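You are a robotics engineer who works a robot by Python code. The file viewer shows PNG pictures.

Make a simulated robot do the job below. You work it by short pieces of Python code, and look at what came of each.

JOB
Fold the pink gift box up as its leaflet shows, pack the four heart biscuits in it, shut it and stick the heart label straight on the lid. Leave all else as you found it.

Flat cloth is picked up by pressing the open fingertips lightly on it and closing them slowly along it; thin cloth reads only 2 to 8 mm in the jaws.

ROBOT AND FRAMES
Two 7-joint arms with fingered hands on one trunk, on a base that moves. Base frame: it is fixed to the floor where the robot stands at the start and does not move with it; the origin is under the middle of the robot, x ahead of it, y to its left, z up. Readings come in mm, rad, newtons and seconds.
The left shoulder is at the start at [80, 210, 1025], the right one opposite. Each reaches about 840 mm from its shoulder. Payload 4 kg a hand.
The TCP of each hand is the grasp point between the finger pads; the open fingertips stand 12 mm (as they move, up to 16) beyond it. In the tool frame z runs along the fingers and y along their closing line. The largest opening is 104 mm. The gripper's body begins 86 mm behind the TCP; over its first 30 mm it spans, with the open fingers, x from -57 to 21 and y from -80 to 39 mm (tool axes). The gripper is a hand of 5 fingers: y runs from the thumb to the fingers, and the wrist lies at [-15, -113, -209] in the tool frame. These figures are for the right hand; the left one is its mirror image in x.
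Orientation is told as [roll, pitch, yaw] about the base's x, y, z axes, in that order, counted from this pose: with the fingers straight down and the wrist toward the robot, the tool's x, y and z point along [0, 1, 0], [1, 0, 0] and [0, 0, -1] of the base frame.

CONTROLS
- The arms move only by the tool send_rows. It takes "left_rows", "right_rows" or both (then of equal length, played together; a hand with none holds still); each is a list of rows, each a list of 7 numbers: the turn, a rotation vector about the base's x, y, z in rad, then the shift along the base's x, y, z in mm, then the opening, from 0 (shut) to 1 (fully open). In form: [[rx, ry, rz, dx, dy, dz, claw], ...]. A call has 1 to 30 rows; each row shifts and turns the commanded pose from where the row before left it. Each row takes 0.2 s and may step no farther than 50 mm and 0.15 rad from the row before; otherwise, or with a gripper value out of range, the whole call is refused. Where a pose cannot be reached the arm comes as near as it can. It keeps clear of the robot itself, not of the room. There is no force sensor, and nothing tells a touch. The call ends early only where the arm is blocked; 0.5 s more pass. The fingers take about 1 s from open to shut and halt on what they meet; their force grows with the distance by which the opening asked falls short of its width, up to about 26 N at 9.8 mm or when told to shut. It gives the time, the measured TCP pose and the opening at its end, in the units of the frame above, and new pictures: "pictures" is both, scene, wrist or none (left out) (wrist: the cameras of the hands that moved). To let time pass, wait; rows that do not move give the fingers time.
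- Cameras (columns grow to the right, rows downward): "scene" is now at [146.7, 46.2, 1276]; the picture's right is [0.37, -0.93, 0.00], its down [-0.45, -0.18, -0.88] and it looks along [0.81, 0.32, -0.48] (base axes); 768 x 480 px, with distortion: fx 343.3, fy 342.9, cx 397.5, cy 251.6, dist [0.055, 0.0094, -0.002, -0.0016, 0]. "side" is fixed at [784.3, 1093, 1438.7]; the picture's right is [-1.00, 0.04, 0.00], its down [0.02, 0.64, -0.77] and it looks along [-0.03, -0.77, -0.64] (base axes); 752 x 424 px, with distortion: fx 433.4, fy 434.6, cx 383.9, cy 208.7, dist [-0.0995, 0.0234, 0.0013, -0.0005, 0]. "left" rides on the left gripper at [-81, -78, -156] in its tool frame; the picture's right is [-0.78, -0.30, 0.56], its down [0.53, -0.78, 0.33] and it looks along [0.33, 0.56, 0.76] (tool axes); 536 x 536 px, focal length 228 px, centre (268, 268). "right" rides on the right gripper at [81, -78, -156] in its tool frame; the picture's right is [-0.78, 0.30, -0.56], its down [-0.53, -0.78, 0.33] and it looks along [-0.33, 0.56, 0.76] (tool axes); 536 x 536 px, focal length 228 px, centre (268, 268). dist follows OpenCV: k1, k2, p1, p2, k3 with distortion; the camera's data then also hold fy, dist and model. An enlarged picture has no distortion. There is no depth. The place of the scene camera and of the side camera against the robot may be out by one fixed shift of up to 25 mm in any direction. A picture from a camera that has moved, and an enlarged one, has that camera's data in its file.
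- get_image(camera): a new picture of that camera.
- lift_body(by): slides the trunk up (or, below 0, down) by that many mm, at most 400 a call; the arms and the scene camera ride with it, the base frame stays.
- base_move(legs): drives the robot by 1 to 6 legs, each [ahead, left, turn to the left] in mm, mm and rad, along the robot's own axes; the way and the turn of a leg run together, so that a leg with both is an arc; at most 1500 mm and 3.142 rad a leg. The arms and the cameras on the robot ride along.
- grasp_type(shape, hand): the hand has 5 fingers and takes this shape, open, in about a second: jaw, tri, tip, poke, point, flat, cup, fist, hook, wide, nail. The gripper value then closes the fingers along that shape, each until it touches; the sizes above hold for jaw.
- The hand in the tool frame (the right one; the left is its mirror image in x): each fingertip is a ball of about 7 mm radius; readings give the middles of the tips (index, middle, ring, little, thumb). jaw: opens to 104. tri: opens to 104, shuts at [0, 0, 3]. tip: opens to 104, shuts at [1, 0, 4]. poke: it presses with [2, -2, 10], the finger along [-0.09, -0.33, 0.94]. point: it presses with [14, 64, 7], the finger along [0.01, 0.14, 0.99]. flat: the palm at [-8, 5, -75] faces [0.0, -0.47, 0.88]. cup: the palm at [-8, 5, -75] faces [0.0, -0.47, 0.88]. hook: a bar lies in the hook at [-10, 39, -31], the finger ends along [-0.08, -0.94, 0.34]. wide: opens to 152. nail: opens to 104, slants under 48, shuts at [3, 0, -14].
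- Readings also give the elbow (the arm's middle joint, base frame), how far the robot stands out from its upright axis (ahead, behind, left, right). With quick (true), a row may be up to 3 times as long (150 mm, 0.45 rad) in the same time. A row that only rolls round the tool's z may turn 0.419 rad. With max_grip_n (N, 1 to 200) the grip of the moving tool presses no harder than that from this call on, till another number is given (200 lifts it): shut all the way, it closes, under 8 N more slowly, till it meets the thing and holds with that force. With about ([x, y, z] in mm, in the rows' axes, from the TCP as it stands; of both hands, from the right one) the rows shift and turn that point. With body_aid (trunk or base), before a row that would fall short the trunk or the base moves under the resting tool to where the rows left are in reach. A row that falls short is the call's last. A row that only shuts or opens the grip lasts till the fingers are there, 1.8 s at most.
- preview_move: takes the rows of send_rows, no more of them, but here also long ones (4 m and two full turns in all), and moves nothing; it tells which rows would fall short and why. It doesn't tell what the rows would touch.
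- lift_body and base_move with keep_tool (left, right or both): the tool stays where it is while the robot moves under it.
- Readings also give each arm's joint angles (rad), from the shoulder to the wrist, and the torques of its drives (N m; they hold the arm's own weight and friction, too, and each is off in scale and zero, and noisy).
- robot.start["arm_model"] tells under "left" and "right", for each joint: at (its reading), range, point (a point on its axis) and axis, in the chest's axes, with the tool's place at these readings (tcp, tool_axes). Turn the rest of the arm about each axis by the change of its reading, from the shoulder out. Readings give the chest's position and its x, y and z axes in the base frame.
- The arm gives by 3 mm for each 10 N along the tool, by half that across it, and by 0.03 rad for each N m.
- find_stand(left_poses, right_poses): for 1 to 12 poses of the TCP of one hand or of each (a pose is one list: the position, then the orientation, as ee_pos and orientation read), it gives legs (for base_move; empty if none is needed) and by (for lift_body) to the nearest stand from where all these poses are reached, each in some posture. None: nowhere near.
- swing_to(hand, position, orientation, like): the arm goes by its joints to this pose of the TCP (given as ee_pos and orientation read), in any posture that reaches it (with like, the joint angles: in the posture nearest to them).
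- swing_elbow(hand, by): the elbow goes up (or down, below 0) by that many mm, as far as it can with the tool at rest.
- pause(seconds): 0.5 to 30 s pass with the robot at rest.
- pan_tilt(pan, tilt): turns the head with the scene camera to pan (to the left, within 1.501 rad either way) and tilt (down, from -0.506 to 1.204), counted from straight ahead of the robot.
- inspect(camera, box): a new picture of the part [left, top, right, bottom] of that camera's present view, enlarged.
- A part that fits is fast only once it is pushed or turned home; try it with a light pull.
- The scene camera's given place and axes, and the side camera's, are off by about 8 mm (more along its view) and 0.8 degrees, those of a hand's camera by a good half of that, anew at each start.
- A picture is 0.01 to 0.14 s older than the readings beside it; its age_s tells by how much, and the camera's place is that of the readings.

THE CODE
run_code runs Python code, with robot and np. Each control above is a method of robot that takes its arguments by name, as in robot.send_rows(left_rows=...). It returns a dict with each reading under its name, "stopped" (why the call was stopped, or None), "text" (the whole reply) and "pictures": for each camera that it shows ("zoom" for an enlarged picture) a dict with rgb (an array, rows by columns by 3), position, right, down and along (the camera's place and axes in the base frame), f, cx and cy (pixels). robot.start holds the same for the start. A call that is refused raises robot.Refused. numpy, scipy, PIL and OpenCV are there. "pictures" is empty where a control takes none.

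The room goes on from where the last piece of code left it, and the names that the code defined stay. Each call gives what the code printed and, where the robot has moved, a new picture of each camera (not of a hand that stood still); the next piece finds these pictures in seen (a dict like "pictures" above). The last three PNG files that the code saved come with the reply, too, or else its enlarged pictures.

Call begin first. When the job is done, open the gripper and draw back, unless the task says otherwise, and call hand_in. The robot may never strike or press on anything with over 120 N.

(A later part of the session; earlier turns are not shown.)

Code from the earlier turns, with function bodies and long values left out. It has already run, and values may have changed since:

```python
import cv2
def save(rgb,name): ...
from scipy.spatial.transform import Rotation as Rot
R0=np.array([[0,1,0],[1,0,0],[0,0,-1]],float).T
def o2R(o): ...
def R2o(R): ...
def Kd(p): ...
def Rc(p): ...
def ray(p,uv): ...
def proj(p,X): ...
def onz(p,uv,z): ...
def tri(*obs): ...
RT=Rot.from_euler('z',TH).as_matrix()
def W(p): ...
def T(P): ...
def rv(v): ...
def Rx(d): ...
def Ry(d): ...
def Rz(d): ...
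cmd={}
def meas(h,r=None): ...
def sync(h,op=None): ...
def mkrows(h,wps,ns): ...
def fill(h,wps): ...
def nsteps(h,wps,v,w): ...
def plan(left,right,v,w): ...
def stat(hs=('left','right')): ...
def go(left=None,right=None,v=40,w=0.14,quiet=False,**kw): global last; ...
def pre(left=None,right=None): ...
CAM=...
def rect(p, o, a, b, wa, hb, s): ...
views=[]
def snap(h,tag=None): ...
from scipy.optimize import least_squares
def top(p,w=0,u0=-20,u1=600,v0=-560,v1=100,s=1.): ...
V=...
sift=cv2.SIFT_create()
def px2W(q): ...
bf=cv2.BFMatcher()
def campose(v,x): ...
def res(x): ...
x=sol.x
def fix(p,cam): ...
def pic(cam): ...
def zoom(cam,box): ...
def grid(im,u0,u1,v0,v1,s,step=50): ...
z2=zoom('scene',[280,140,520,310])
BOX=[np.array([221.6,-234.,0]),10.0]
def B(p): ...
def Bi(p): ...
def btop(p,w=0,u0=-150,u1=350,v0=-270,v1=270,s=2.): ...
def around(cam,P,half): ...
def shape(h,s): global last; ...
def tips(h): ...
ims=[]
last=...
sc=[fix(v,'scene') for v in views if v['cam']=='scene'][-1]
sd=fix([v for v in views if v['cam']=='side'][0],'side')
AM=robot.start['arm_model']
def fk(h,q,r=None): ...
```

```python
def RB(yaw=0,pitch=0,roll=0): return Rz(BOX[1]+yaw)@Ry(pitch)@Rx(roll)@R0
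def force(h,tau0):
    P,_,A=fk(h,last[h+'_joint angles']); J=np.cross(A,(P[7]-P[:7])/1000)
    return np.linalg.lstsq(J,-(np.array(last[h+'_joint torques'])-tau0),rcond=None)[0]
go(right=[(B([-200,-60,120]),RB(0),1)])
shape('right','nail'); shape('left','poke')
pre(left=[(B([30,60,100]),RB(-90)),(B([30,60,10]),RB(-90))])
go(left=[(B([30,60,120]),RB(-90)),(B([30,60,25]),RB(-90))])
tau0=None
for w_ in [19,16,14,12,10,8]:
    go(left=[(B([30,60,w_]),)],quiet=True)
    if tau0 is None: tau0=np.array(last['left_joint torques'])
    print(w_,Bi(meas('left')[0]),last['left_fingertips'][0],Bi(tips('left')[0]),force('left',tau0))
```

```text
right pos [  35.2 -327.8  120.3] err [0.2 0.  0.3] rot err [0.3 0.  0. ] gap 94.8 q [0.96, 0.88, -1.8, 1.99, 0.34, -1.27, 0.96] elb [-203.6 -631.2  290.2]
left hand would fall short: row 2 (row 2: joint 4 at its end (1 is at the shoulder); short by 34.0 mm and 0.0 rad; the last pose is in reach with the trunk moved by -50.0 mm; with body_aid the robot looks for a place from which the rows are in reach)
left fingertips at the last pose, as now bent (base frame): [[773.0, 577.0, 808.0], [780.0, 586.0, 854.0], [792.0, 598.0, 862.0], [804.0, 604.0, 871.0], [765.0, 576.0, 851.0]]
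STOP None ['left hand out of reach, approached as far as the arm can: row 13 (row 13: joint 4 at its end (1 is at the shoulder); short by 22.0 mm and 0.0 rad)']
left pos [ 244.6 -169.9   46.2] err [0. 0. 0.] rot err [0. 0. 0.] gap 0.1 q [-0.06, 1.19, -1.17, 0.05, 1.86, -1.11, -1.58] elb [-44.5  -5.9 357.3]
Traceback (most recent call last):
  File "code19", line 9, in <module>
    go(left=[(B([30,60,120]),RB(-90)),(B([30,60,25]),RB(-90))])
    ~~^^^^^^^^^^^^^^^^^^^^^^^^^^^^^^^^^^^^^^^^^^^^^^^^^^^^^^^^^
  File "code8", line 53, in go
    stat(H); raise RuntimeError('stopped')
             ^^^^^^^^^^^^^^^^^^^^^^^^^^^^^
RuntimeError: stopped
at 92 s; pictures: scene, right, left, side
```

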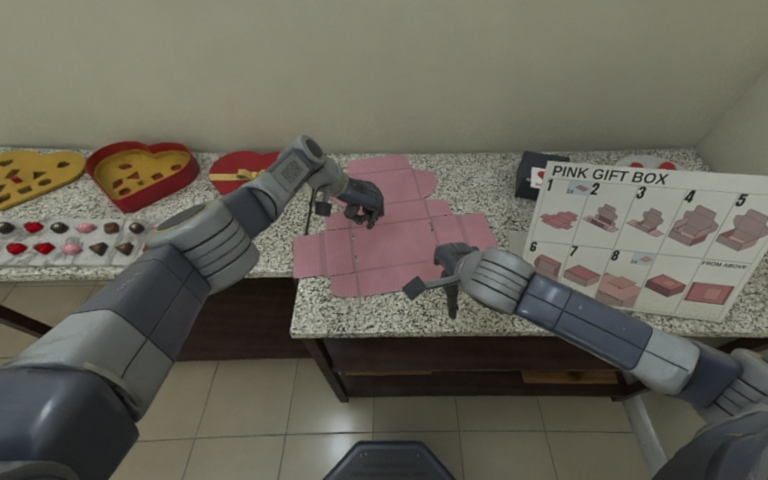

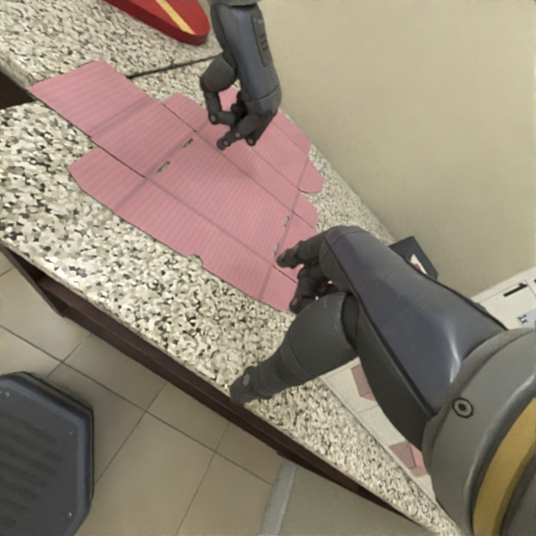

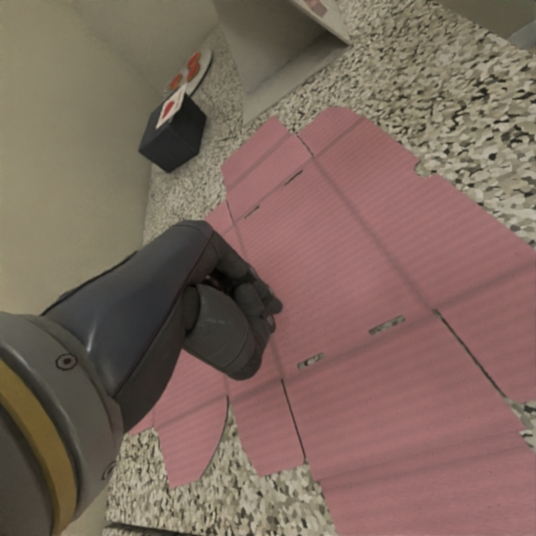

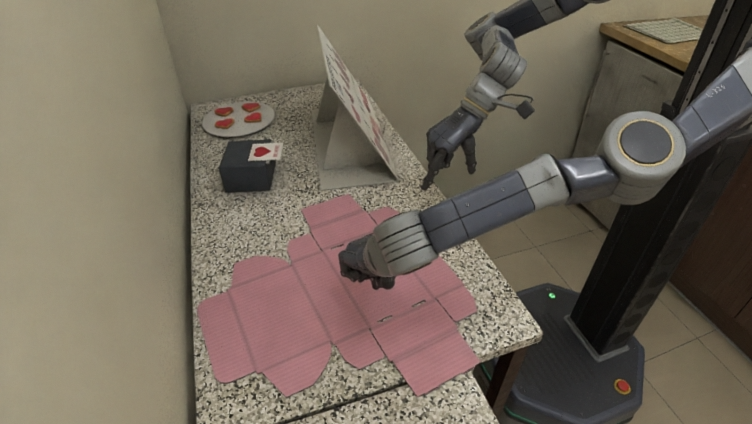

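```python
REF=top(fix(V[12],'side'),0)
def mosaic(ps):
    acc=[];wt=[]
    for p in ps:
        im=top(p,0).astype(float); acc.append(im)
    return acc
REFS=[]
for i,v in enumerate(V):
    q=fix(v,v['cam']); q['position']=q['position']+x[27+6*i:30+6*i]; Rr=rv(x[30+6*i:33+6*i]/1000)@Rc(q).T; q['right'],q['down'],q['along']=Rr.T
    im=top(q,0); g=cv2.cvtColor(im,cv2.COLOR_RGB2GRAY)
    pink=(im[...,0].astype(int)-im[...,1]>20).astype(np.uint8); m=(cv2.dilate(pink,np.ones((9,9)))==0).astype(np.uint8); m[:, :110]=0; m[590:]=0; m[:40]=0
    k,d=sift.detectAndCompute(g,m); REFS.append((np.array([(600-q_.pt[1],100-q_.pt[0]) for q_ in k]),d))
def reg(p):
    g=cv2.cvtColor(top(p,0),cv2.COLOR_RGB2GRAY); k,d=sift.detectAndCompute(g,None); a0=np.array([(600-q_.pt[1],100-q_.pt[0]) for q_ in k])
    A=[];Bq=[]
    for pts,dd in REFS:
        for m,n in bf.knnMatch(d,dd,k=2):
            if m.distance<0.7*n.distance and np.linalg.norm(a0[m.queryIdx]-pts[m.trainIdx])<40: A.append(a0[m.queryIdx]);Bq.append(pts[m.trainIdx])
    A=np.array(A);Bq=np.array(Bq)
    if len(A)<8: return None
    Mx,inl=cv2.estimateAffinePartial2D(Bq,A,ransacReprojThreshold=2.0); inl=inl[:,0]>0
    c=np.array([150,-230]); 
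    return dict(n=int(inl.sum()),shift=(Mx[:,:2]@c+Mx[:,2]-c).round(1),ang=round(float(np.degrees(np.arctan2(Mx[1,0],Mx[0,0]))),2),scale=round(float(np.hypot(Mx[0,0],Mx[1,0])),4),mean=(A-Bq)[inl].mean(0).round(1))
for c in ('left','right','scene','side'): print(c,reg(pic(c)))
go(left=[(B([0,60,180]),RB(-70))],right=[(B([-230,-60,180]),)])
last=robot.base_move(legs=[[80,0,0]]); print(last['stopped'],last['robot x, y, heading'])
last=robot.lift_body(by=-60)
sync('left');sync('right');stat()
for c in ('left','right','scene','side'): print(c,reg(pic(c)))
```

```text
left {'n': 2633, 'shift': array([-0.9, -1.9]), 'ang': -0.05, 'scale': 1.0009, 'mean': array([-1. , -1.9])}
right {'n': 3436, 'shift': array([-1.1,  1.5]), 'ang': 0.01, 'scale': 0.9978, 'mean': array([-0.9,  1.5])}
scene {'n': 793, 'shift': array([ 0.2, -0.2]), 'ang': 0.03, 'scale': 1.0, 'mean': array([ 0.1, -0.2])}
side {'n': 2947, 'shift': array([0., 0.]), 'ang': -0.01, 'scale': 1.0001, 'mean': array([ 0., -0.])}
left pos [ 207.  -174.6  179.8] err [-4.2  0.3 -0.2] rot err [0.2 0.2 0.3] gap 0.1 q [0.43, 1.32, -1.49, 1.09, 1.6, -0.94, -0.48] elb [-64.4 133.1 402.8]
right pos [   5.8 -333.9  179.9] err [ 0.3 -0.9 -0.1] rot err [ 0.3  0.2 -0.1] gap 96.9 q [0.96, 0.95, -1.7, 2.19, 0.45, -1.46, 0.97] elb [-196.1 -640.2  300.8]
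None [250.4, 371.8, 0.289]
left pos [ 288.2 -176.6  121.2] err [0. 0. 0.] rot err [0. 0. 0.] gap 0.1 q [0.43, 1.32, -1.49, 1.09, 1.6, -0.94, -0.48] elb [ 16.1 128.6 341.4]
right pos [  87.2 -334.7  121.2] err [0. 0. 0.] rot err [0. 0. 0.] gap 96.9 q [0.96, 0.95, -1.7, 2.19, 0.45, -1.46, 0.98] elb [-115.1 -642.3  245.2]
left {'n': 1246, 'shift': array([ 0.3, -1. ]), 'ang': -0.08, 'scale': 0.9972, 'mean': array([-0.1, -1. ])}
right {'n': 3175, 'shift': array([ 0.2, -0.3]), 'ang': -0.04, 'scale': 0.9996, 'mean': array([ 0.2, -0.3])}
scene {'n': 1980, 'shift': array([-0.1, -0.4]), 'ang': 0.01, 'scale': 0.9997, 'mean': array([-0.1, -0.4])}
side {'n': 2935, 'shift': array([-0., -0.]), 'ang': -0.01, 'scale': 1.0002, 'mean': array([ 0. , -0.1])}
at 111 s; pictures: scene, right, left, side
```

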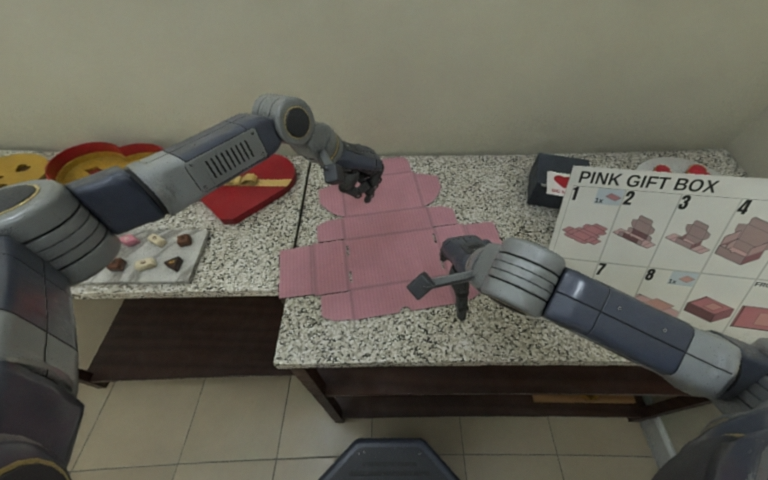

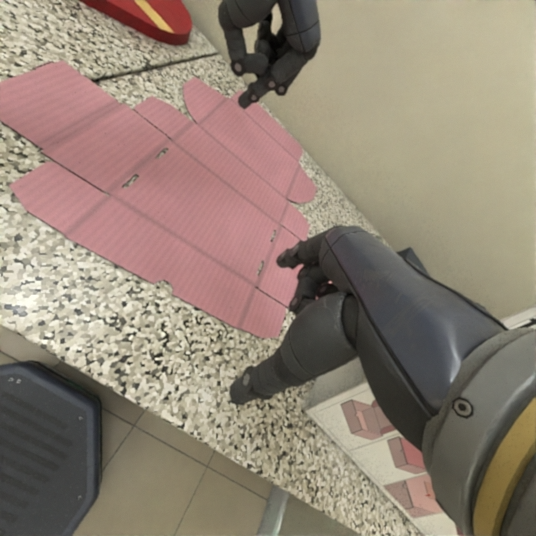

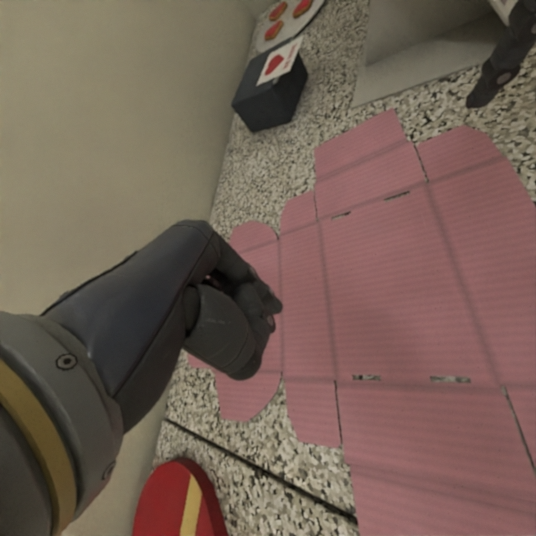

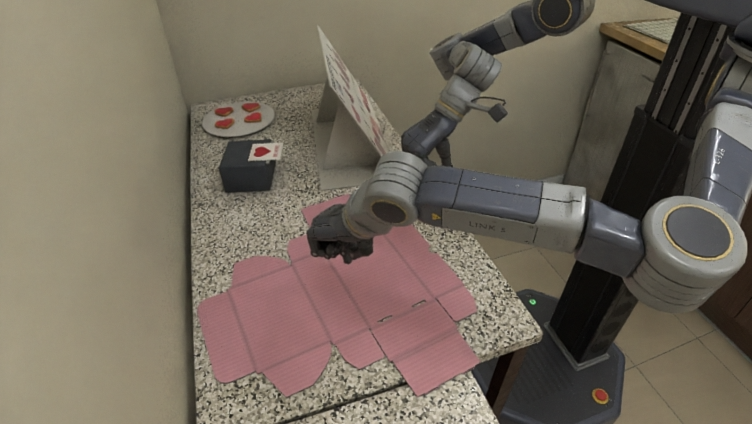

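```python
X,e=tri((sc,(548,161)),(sd,(329,84))); print('leaf topL',T(X),e)
go(right=[(B([-200,-60,120]),RB(0))],left=[(B([30,60,100]),RB(-90))])
go(left=[(B([30,60,25]),RB(-90))])
tau0=None
for w_ in [19,16,14,12,10,8]:
    go(left=[(B([30,60,w_]),)],quiet=True)
    if tau0 is None: tau0=np.array(last['left_joint torques'])
    print(w_,Bi(meas('left')[0]),last['left_fingertips'][0],Bi(tips('left')[0]),force('left',tau0))
```

```text
leaf topL [ 224.3 -524.3  264.4] [2.2, 2.2]
left pos [ 241.5 -168.2   99.6] err [ 0.8  1.5 -0.4] rot err [-0.2  0.3 -0.1] gap 0.1 q [0.48, 1.23, -1.44, 1.12, 1.71, -1.09, -0.9] elb [ -0.5 140.  313.4]
right pos [  34.4 -327.9  119.7] err [-0.7 -0.1 -0.3] rot err [-0.1  0.  -0.2] gap 96.9 q [1.01, 0.9, -1.85, 2.34, 0.31, -1.56, 1.07] elb [-132.1 -639.3  235.4]
left pos [ 240.7 -170.1   25.5] err [-0.  -0.4  0.5] rot err [-0.2  0.3 -0.1] gap 0.1 q [0.44, 1.11, -1.48, 0.99, 1.69, -1.0, -1.04] elb [ -2.2 120.9 282.7]
19 [30.2 60.9 21.6] [-1.7, 0.6, 2.9] [28.5 60.3 18.7] [0. 0. 0.]
16 [28.7 60.2 16.4] [-1.7, 0.6, 2.9] [27.  59.6 13.5] [-0.6  0.7  0.5]
14 [30.4 60.  13.2] [-1.7, 0.6, 2.9] [28.7 59.4 10.3] [-0.3  0.4  0.3]
12 [31.  60.5 12.4] [-1.7, 0.6, 2.9] [29.3 59.9  9.5] [-0.6  0.9  1.8]
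10 [30.3 60.3 12.3] [-2.4, -1.0, 1.9] [27.9 61.3 10.4] [-0.3  0.3  3.1]
8 [30.2 59.8 12.2] [-2.5, -1.6, 1.3] [27.7 61.4 10.9] [ 0.2 -1.   5.8]
at 119 s; pictures: scene, right, left, side
```

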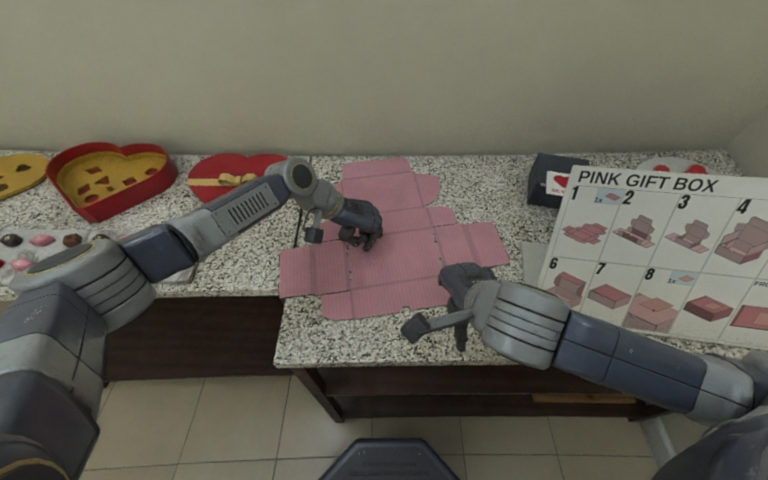

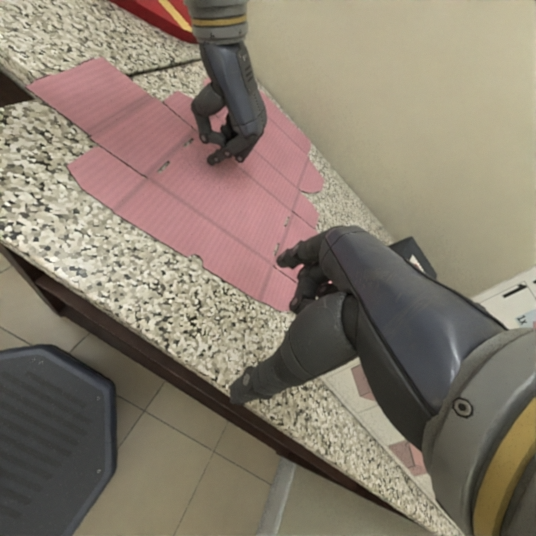

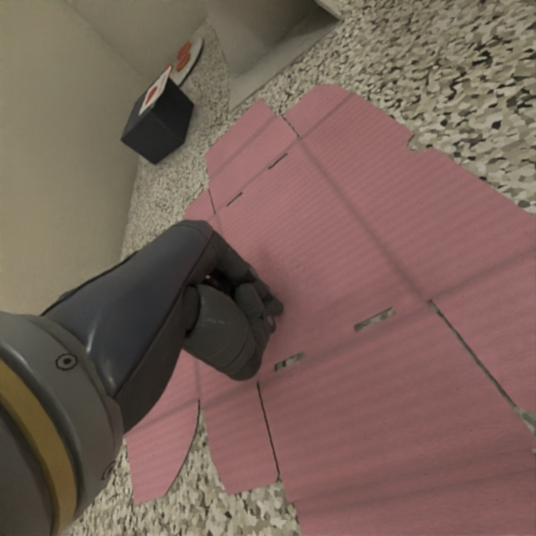

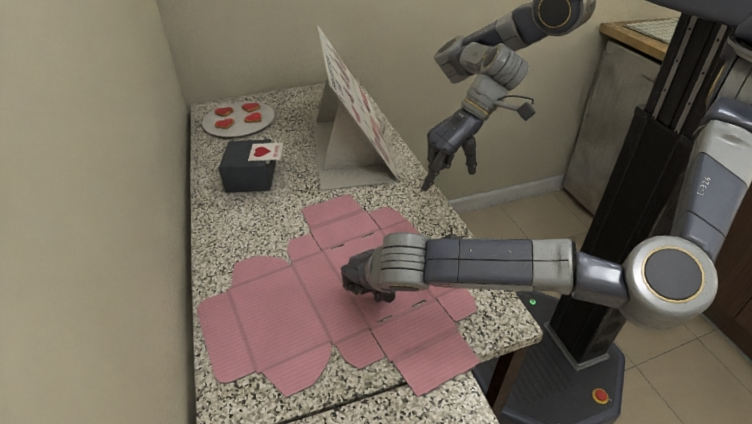

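```python
def at(target,R,pt,o=None): return (np.array(target,float)-R@np.array(pt,float),R,o)
go(left=[(B([30,60,6]),)],quiet=True)
go(right=[(None,None,0.42)]); last=robot.pause(seconds=0.5); print(last['right_fingertips'])
TN=np.array(last['right_fingertips'][4]); Rn=RB(0,-8)
go(right=[at(B([-155,-40,60]),Rn,TN),at(B([-155,-40,18]),Rn,TN)])
tau0=None
for w_ in [14,12,10,8,6.5,5]:
    go(right=[at(B([-155,-40,w_]),Rn,TN)],quiet=True)
    if tau0 is None: tau0=np.array(last['right_joint torques'])
    print(w_,last['right_fingertips'][4],Bi(tips('right')[4]),force('right',tau0))
save(around('left',B([-140,-40,10]),45)['rgb'],'a.png')
```

```text
right pos [  36.2 -328.3  118.9] err [ 1.2 -0.5 -1.1] rot err [-0.  -0.1 -0.2] gap 43.5 q [1.0, 0.91, -1.84, 2.34, 0.32, -1.56, 1.08] elb [-128.6 -639.5  236.1]
[[1.1, 29.3, -13.2], [-8.7, -4.3, -46.8], [-25.1, -6.7, -55.3], [-36.5, -8.7, -61.7], [0.7, -30.5, -14.7]]
right pos [ 106.2 -295.4    8.6] err [-1.6  0.   0.9] rot err [-0.2  0.  -0.2] gap 43.5 q [0.98, 0.76, -2.07, 1.91, -0.08, -1.13, 1.2] elb [-138.9 -616.2  201.8]
14 [0.7, -30.5, -14.7] [-156.4  -39.8   13.5] [0. 0. 0.]
12 [0.7, -30.5, -14.7] [-155.8  -39.2   11.3] [ 3.3  3.  -1.6]
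10 [0.7, -30.5, -14.7] [-153.7  -39.3    9.6] [ 2.8  2.4 -2.1]
8 [1.4, -29.6, -15.0] [-154.3  -40.     7.1] [1.1 2.1 0.3]
6.5 [1.4, -29.6, -15.0] [-154.8  -39.1    7.7] [4.3 3.1 3.2]
5 [1.4, -29.6, -15.0] [-155.   -38.8    7.9] [3.9 3.1 2.6]
at 130 s; pictures: scene, right, left, side, a.png
```

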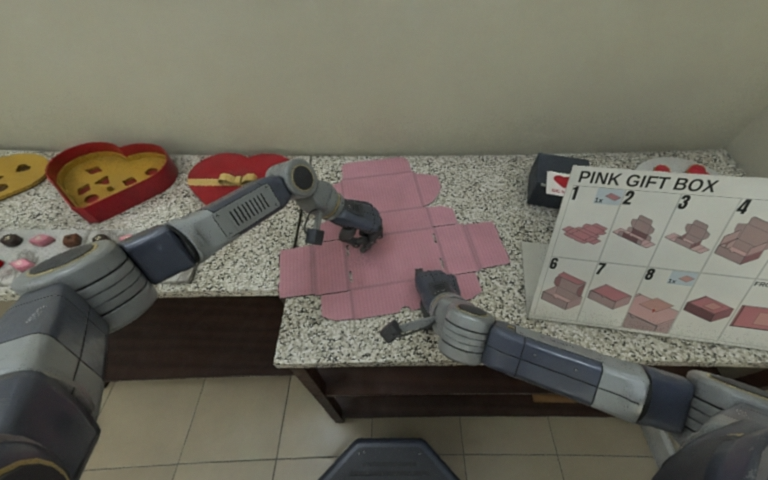

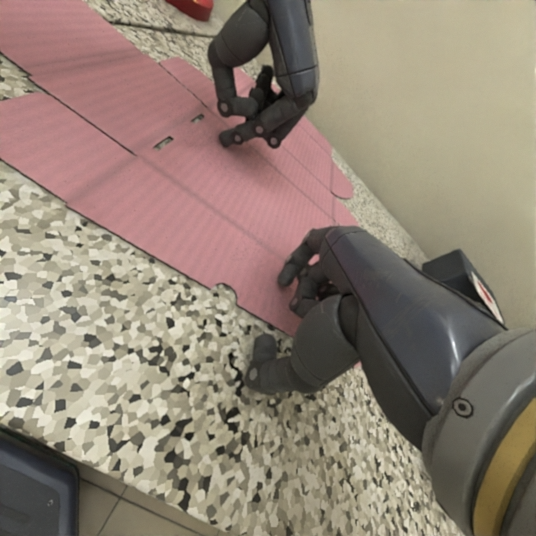

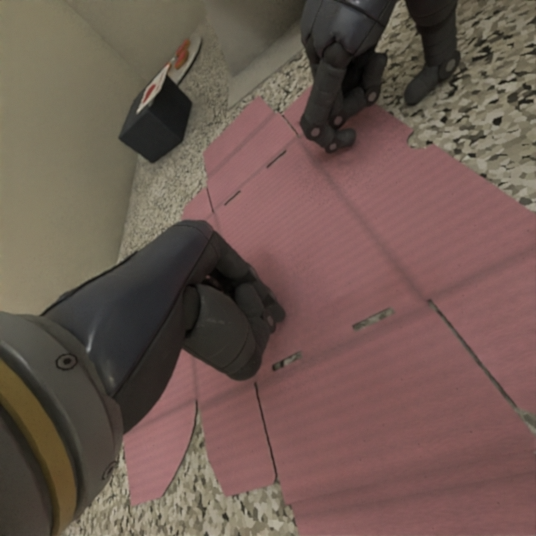

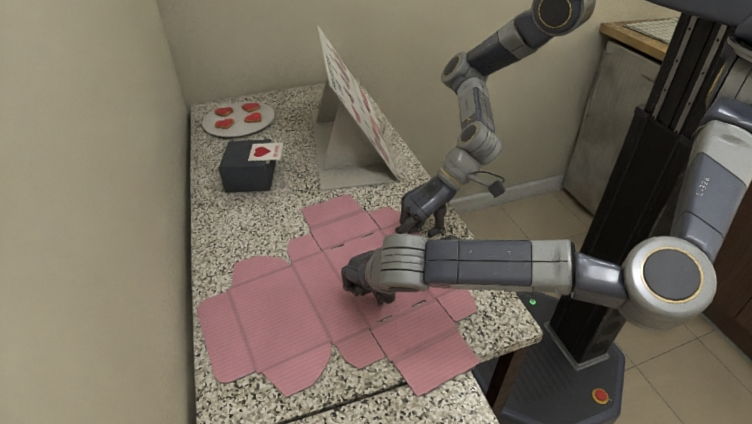

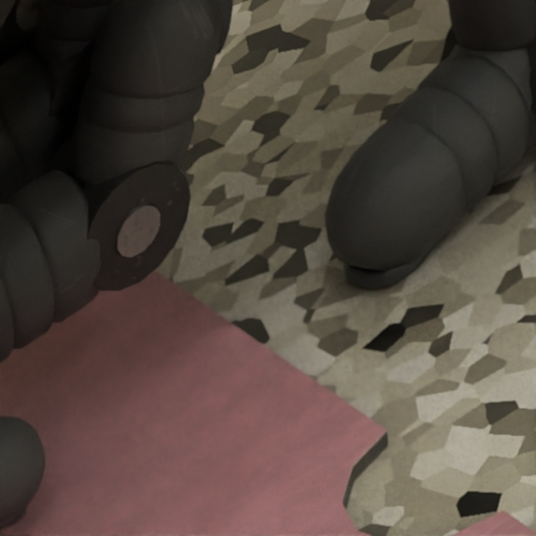

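```python
ims=[]
for x_ in [-146,-141,-137,-133]:
    go(right=[at(B([x_,-40,6]),Rn,TN)],quiet=True,v=3)
    print(x_,last['right_fingertips'][4],Bi(tips('right')[4]),force('right',tau0))
    ims.append(around('left',B([-135,-40,10]),40)['rgb'])
save(np.hstack(ims[1:]),'a.png')
```

```text
-146 [2.0, -29.7, -14.5] [-146.2  -39.3    7.1] [ 2.5  3.7 -0.6]
-141 [1.4, -29.2, -15.5] [-140.9  -38.     7. ] [0.1 1.7 1.4]
-137 [0.8, -31.3, -15.3] [-141.7  -38.5    7.6] [-3.9  0.6  2.9]
-133 [0.2, -29.4, -15.1] [-134.5  -41.4    7.3] [-2.6  0.8  1.7]
at 134 s; pictures: scene, right, side, a.png
```

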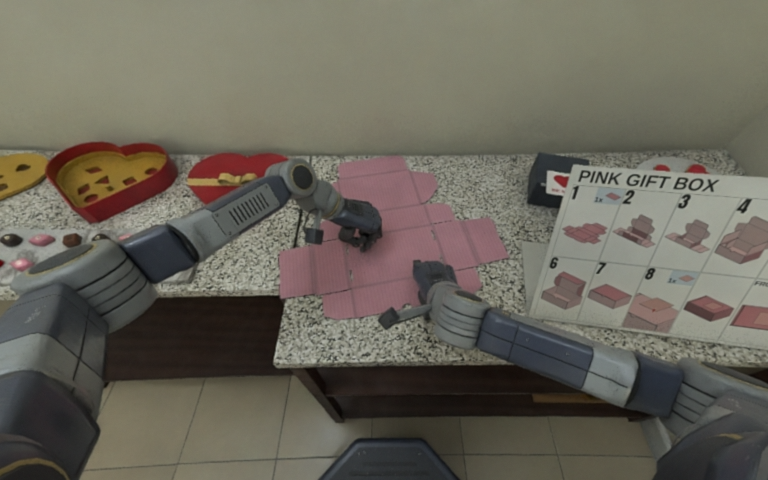

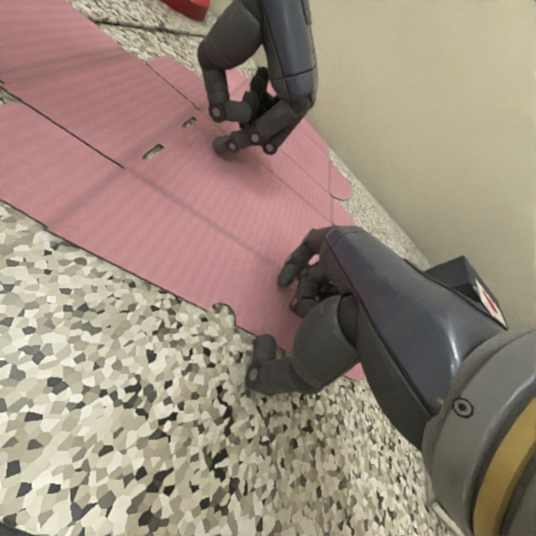

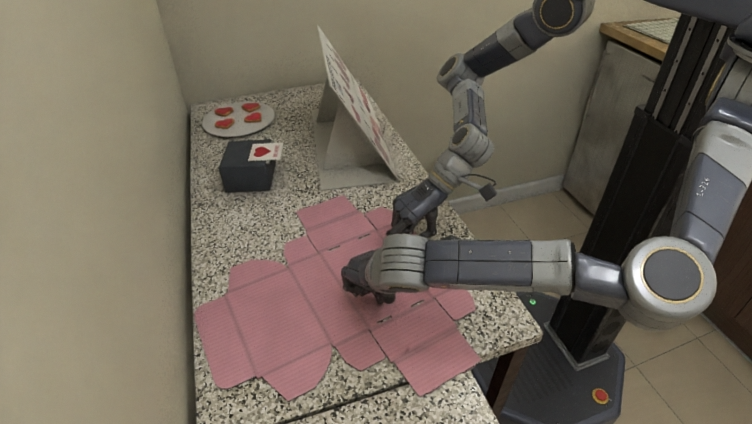

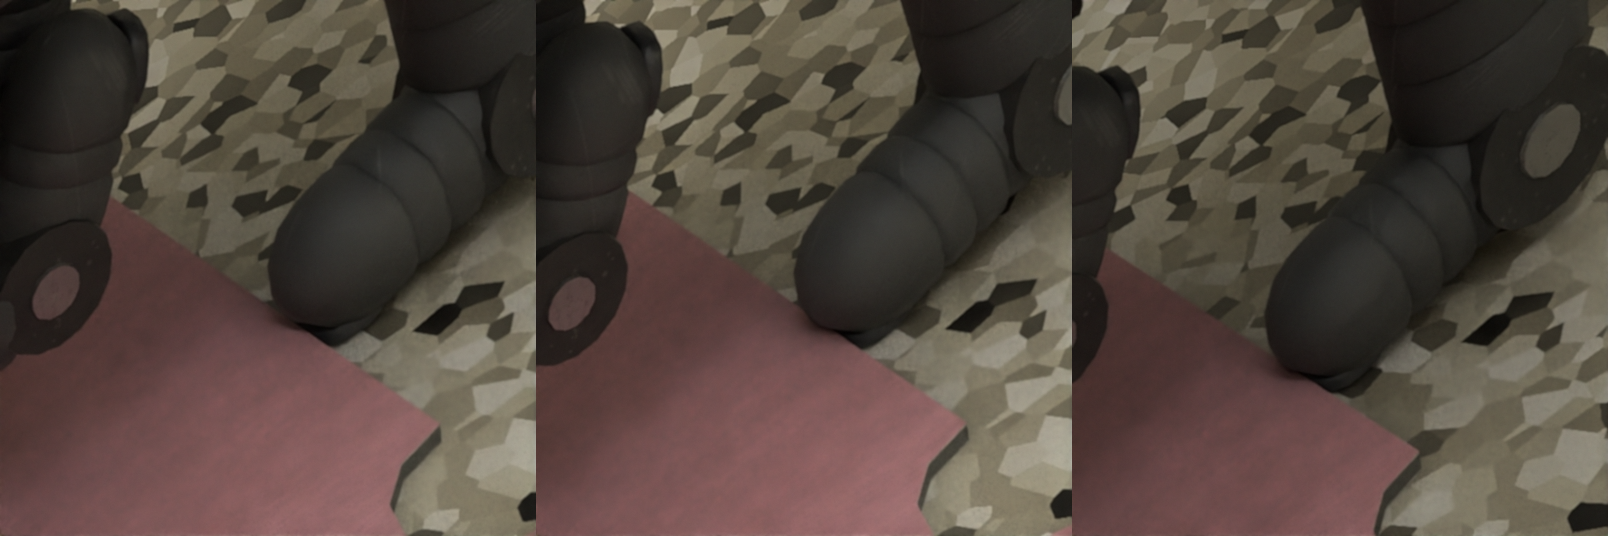

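```python
ims=[]
for x_,w_ in [(-132.5,10),(-132,14),(-131,20)]:
    go(right=[at(B([x_,-40,w_]),Rn,TN)],quiet=True,v=3)
    print(x_,last['right_fingertips'][4],Bi(tips('right')[4]),force('right',tau0))
    ims.append(around('right',B([-135,-20,10]),40)['rgb'])
save(np.hstack(ims),'a.png')
```

```text
-132.5 [1.1, -30.0, -14.3] [-134.1  -40.3    8.4] [-0.1  2.1 -3.1]
-132 [1.0, -29.1, -15.6] [-130.9  -38.3   13.3] [ 1.2  2.4 -1.9]
-131 [1.3, -29.8, -14.6] [-130.8  -38.9   17.6] [ 1.2  2.4 -2.1]
at 137 s; pictures: scene, right, side, a.png
```

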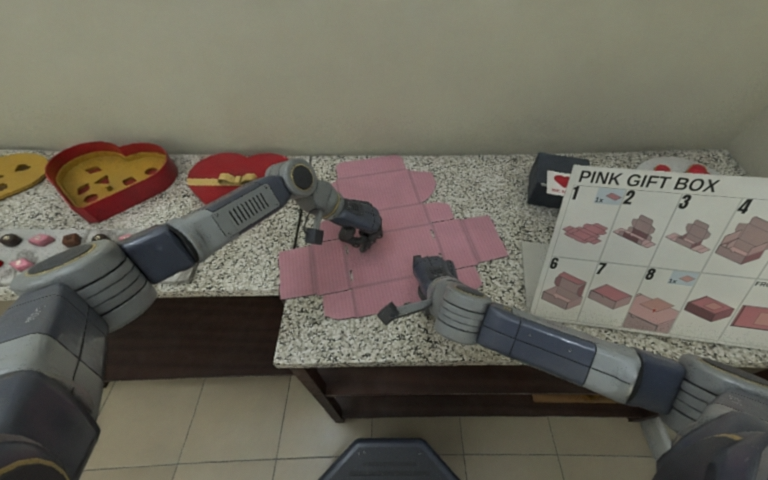

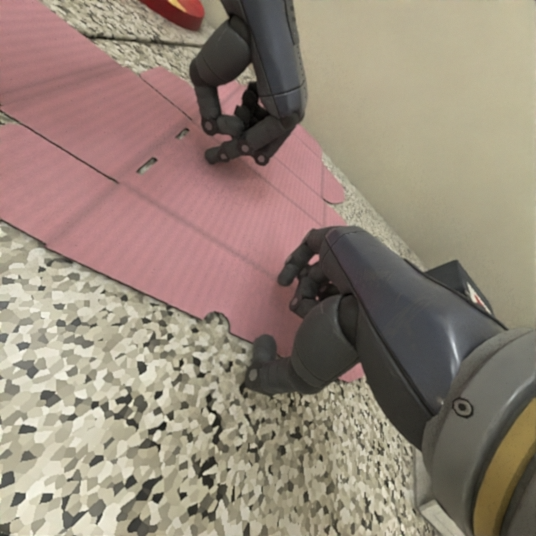

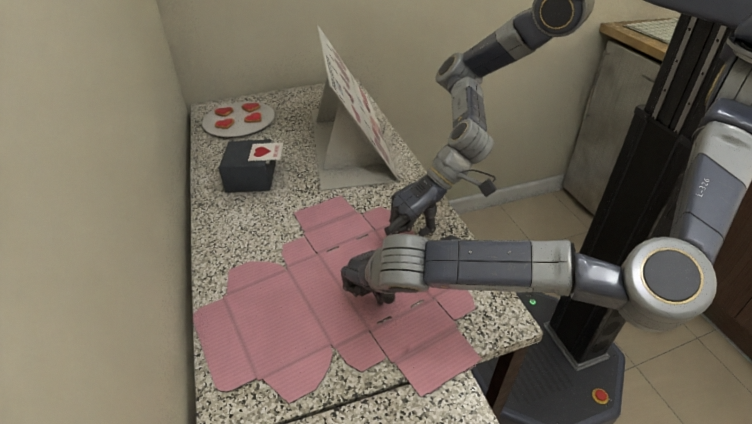

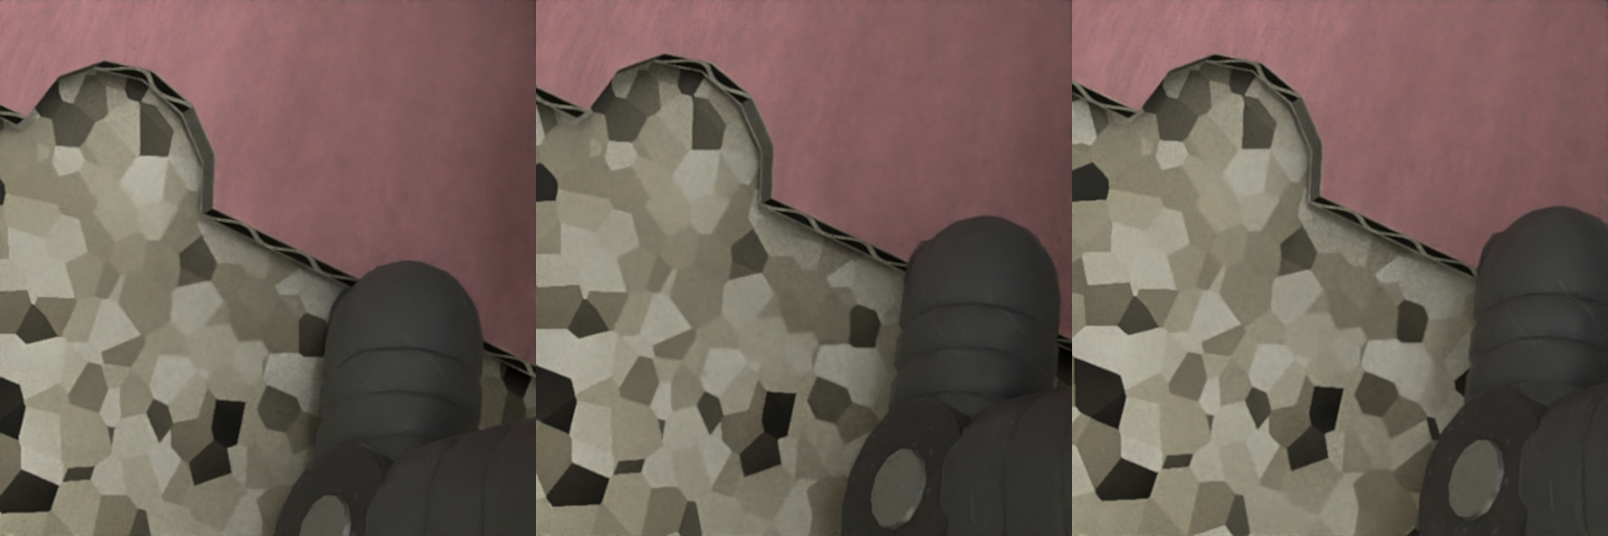

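```python
go(right=[(B([-150,-60,100]),RB(0))],left=[(B([30,60,60]),)],quiet=True)
go(right=[(B([-100,-150,150]),RB(40))],left=[(B([0,200,150]),RB(-60))])
shape('right','poke')
TK=1.8
def mir(P): return [(a,-b) for a,b in P]
earF=[(-68,105),(-68,163),(-72,167),(-117,167),(-131,143),(-134,105)]
earB=[(69,105),(69,163),(73,167),(118,167),(131,143),(134,105)]
flap=[(137,97),(141,111),(150,125),(170,143),(193,157),(237,157),(258,97)]
so=[(-67.5,108.5),(-67.5,178),(67.5,178),(67.5,108.5)]; sb=[(-64,178),(-64,185),(64,185),(64,178)]; si=[(-64,185),(-61,250.5),(61,250.5),(64,185)]
# name: parent, hinge point, axis, outline
PAN={'base':(None,None,None,[(-66.5,-108.5),(-66.5,108.5),(67,108.5),(67,-108.5)]),
'F':('base',(-66.5,0),(0,1),[(-66.5,-105),(-66.5,105),(-135.5,105),(-135.5,11),(-125,0),(-135.5,-11),(-135.5,-105)]),
'K':('base',(67,0),(0,-1),[(67,-105),(67,105),(135.5,105),(135.5,-105)]),
'lid':('K',(135.5,0),(0,-1),[(135.5,-97),(135.5,97),(265.5,97),(265.5,-97)]),
'tuck':('lid',(265.5,0),(0,-1),[(265.5,-92),(265.5,92),(310,92),(323,86),(328,74),(328,-74),(323,-86),(310,-92)])}
for s,n,f in ((1,'L',lambda P:P),(-1,'R',mir)):
    PAN['eF'+n]=('F',(0,105*s),(s,0),f(earF)); PAN['eK'+n]=('K',(0,105*s),(s,0),f(earB)); PAN['f'+n]=('lid',(0,97*s),(s,0),f(flap))
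    PAN['o'+n]=('base',(0,108.5*s),(s,0),f(so)); PAN['b'+n]=('o'+n,(0,178*s),(s,0),f(sb)); PAN['i'+n]=('b'+n,(0,185*s),(s,0),f(si))
ANG={k:0. for k in PAN if k!='base'}
def pT(k,A):
    par,hp,ax,_=PAN[k]
    if par is None: return np.eye(3),np.array([0,0,TK/2])
    R,t=pT(par,A); Q=rv(np.array([ax[0],ax[1],0.])*np.radians(A[k])); h=np.array([hp[0],hp[1],0.])
    return R@Q,R@(h-Q@h)+t
def P3(k,xy,A=None,z=0):
    R,t=pT(k,{**ANG,**(A or {})}); return R@np.array([xy[0],xy[1],z])+t     # box frame
def outline(k,A=None): return np.array([B(P3(k,q,A)) for q in PAN[k][3]])
def over(p,A=None,keys=None,sc=1):
    im=np.ascontiguousarray(p['rgb']).copy()
    if sc!=1: im=cv2.resize(im,None,fx=sc,fy=sc,interpolation=cv2.INTER_CUBIC)
    for k in keys or PAN:
        O=outline(k,A); O=np.vstack([np.linspace(O[i],O[(i+1)%len(O)],5) for i in range(len(O))])
        q=(proj(p,[W(o) for o in O])+0.5)*sc-0.5
        cv2.polylines(im,[np.round(q*8).astype(np.int32)],True,(0,255,0),1,cv2.LINE_AA,3)
    return im
def pinkmask(p):
    im=cv2.GaussianBlur(np.ascontiguousarray(p['rgb']),(0,0),0.8).astype(float); r_,g_,b_=im[...,0],im[...,1],im[...,2]
    return ((r_-g_)/(r_+g_+b_+20)>0.05)&((b_-g_)/(r_+g_+b_+20)>-0.035)&((r_-g_)/(r_+g_+b_+20)<0.24)
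def silh(p,A=None,sc=1):
    m=np.zeros(p['rgb'].shape[:2],np.uint8)
    for k in PAN:
        q=proj(p,[W(o) for o in outline(k,A)]); cv2.fillPoly(m,[np.round(q*16).astype(np.int32)],255,cv2.LINE_AA,4)
    return m/255.
from scipy.optimize import minimize
def fit(ps,keys=(),pose=True,blur=(4,1.2)):
    Ms=[]
    for p in ps:
        m=pinkmask(p); im=p['rgb'].astype(float); dark=cv2.medianBlur(((im.max(2)<75)).astype(np.uint8),7)>0
        Ms.append((m.astype(np.float32),(~(dark&~m)).astype(np.float32)))
    x0=np.array(([BOX[0][0],BOX[0][1],BOX[1]] if pose else [])+[ANG[k] for k in keys],float)
    def setx(y):
        i=0
        if pose: BOX[0]=np.array([y[0],y[1],0]); BOX[1]=y[2]; i=3
        for k,a in zip(keys,y[i:]): ANG[k]=float(a)
    for b in blur:
        def rs(d):
            setx(x0+d); return np.concatenate([cv2.GaussianBlur(((silh(p)-m)*w_).astype(np.float32),(0,0),b)[::2,::2].ravel() for p,(m,w_) in zip(ps,Ms)])
        def jac(d): return np.array([(rs(d+e*.5)-rs(d-e*.5)) for e in np.eye(len(d))]).T
        s=least_squares(rs,np.zeros(len(x0)),jac=jac,max_nfev=10,x_scale=10.); x0=x0+s.x
    setx(x0); print('BOX',BOX[0][:2],round(BOX[1],2),{k:round(ANG[k],1) for k in keys})
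def look(half=(150,150)): return [around('side',B([40,0,40]),half[0]),around('scene',B([40,0,40]),half[1])]
ps=look((190,170)); fit(ps); save(np.vstack([over(p)[:,:752] for p in ps]),'a.png')
```

```text
left pos [186.9 -36.4 151.3] err [0.1 0.7 1.3] rot err [-0.  -0.  -0.1] gap 0.1 q [1.04, 1.33, -1.54, 1.67, 1.51, -1.0, -0.3] elb [-110.4  249.9  340.9]
right pos [ 148.  -399.4  148.8] err [-1.1 -0.3 -1.2] rot err [ 0.1 -0.2 -0.3] gap 43.8 q [1.13, 1.31, -1.59, 1.82, 1.44, -0.98, -0.22] elb [-136.1 -699.4  342.2]
BOX [ 229.1 -231.9] 12.65 {}
at 141 s; pictures: scene, right, left, side, a.png
```

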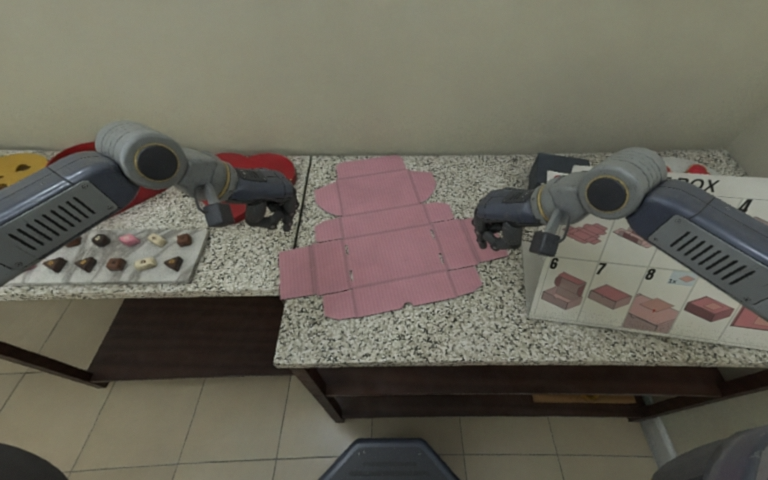

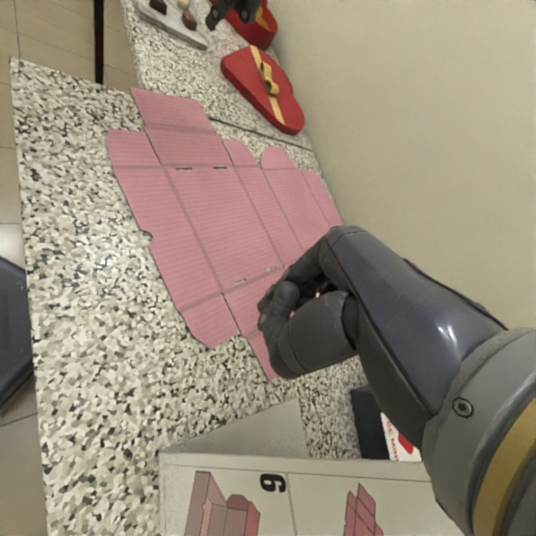

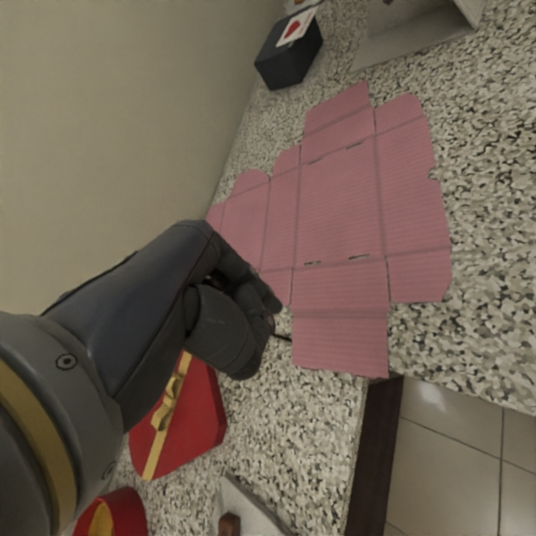

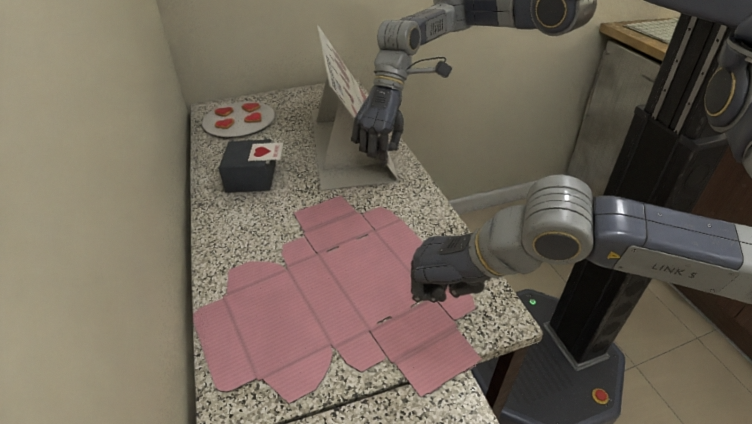

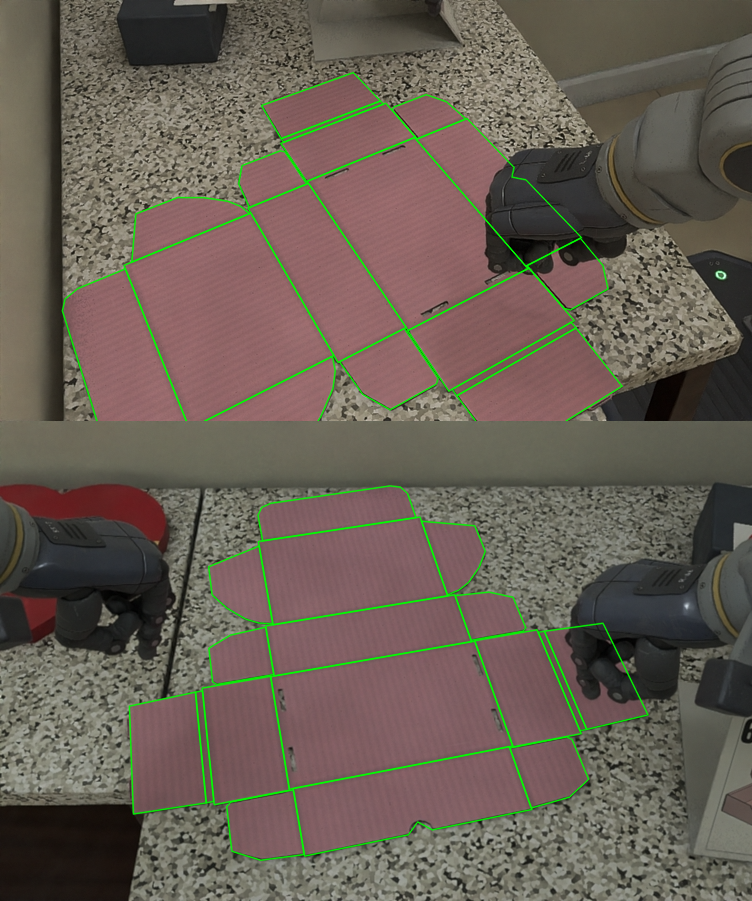

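```python
LF=np.array([[75,-500,0],[224,-524,264],[20,-945,0],[169,-969,264.]])
LPTS=np.array([LF[0]+(LF[1]-LF[0])*a+(LF[2]-LF[0])*b for a in np.linspace(0,1,16) for b in np.linspace(0,1,24)]+[[262,-525,0],[250,-560,60],[240,-560,150]])
def clear(h='right'):
    P,R,_=fk(h,last[h+'_joint angles']); S=np.vstack([np.linspace(P[i],P[i+1],8) for i in range(1,7)]+[[P[7]+R@CAM[h][0]]])
    return round(float(np.min(np.linalg.norm(S[:,None]-LPTS[None],axis=2))))
PK={'left':np.array([-1.7,0.6,2.9]),'right':np.array([2.5,-0.5,2.8])}
def drag(u,v,ang,pl=(10,65),pr=(10,-65),yl=-55,yr=55,wp=8,n=4,lift=70):
    b0=[BOX[0].copy(),BOX[1]]
    go(left=[(B([*pl,lift]),RB(yl))],right=[(B([*pr,lift]),RB(yr))],quiet=True)
    go(left=[(B([*pl,20]),),(B([*pl,wp]),)],right=[(B([*pr,20]),),(B([*pr,wp]),)],v=15,quiet=True)
    L=[];Rr=[]
    for t in np.linspace(0,1,n+1)[1:]:
        BOX[0]=b0[0]+(np.array([u,v,0])-b0[0])*t; BOX[1]=b0[1]+(ang-b0[1])*t
        L.append((B([*pl,wp]),RB(yl))); Rr.append((B([*pr,wp]),RB(yr)))
    go(left=L,right=Rr,v=10,w=0.05)
    go(left=[(B([*pl,lift]),)],right=[(B([*pr,lift]),)],v=20,quiet=True)
drag(70,-150,0)
print(clear())
ps=look((190,200)); fit(ps,blur=(8,3,1.2)); save(np.vstack([over(p)[:,:752] for p in ps]),'a.png')
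```

```text
left pos [ 84.  -86.9  14. ] err [ 4.  -1.9  6. ] rot err [-0.7 -0.7  0.3] gap 0.1 q [1.16, 1.14, -2.06, 1.84, 1.07, -0.6, -0.12] elb [-144.9  251.7  300.6]
right pos [  83.6 -217.6   11.5] err [ 3.6 -2.6  3.5] rot err [ 0.4 -0.3 -0.2] gap 0.1 q [0.73, 0.88, -1.83, 1.77, 0.69, -0.86, 0.26] elb [ -74.  -598.   230.1]
227
BOX [ 147.8 -212.9] 1.34 {}
at 151 s; pictures: scene, right, left, side, a.png
```

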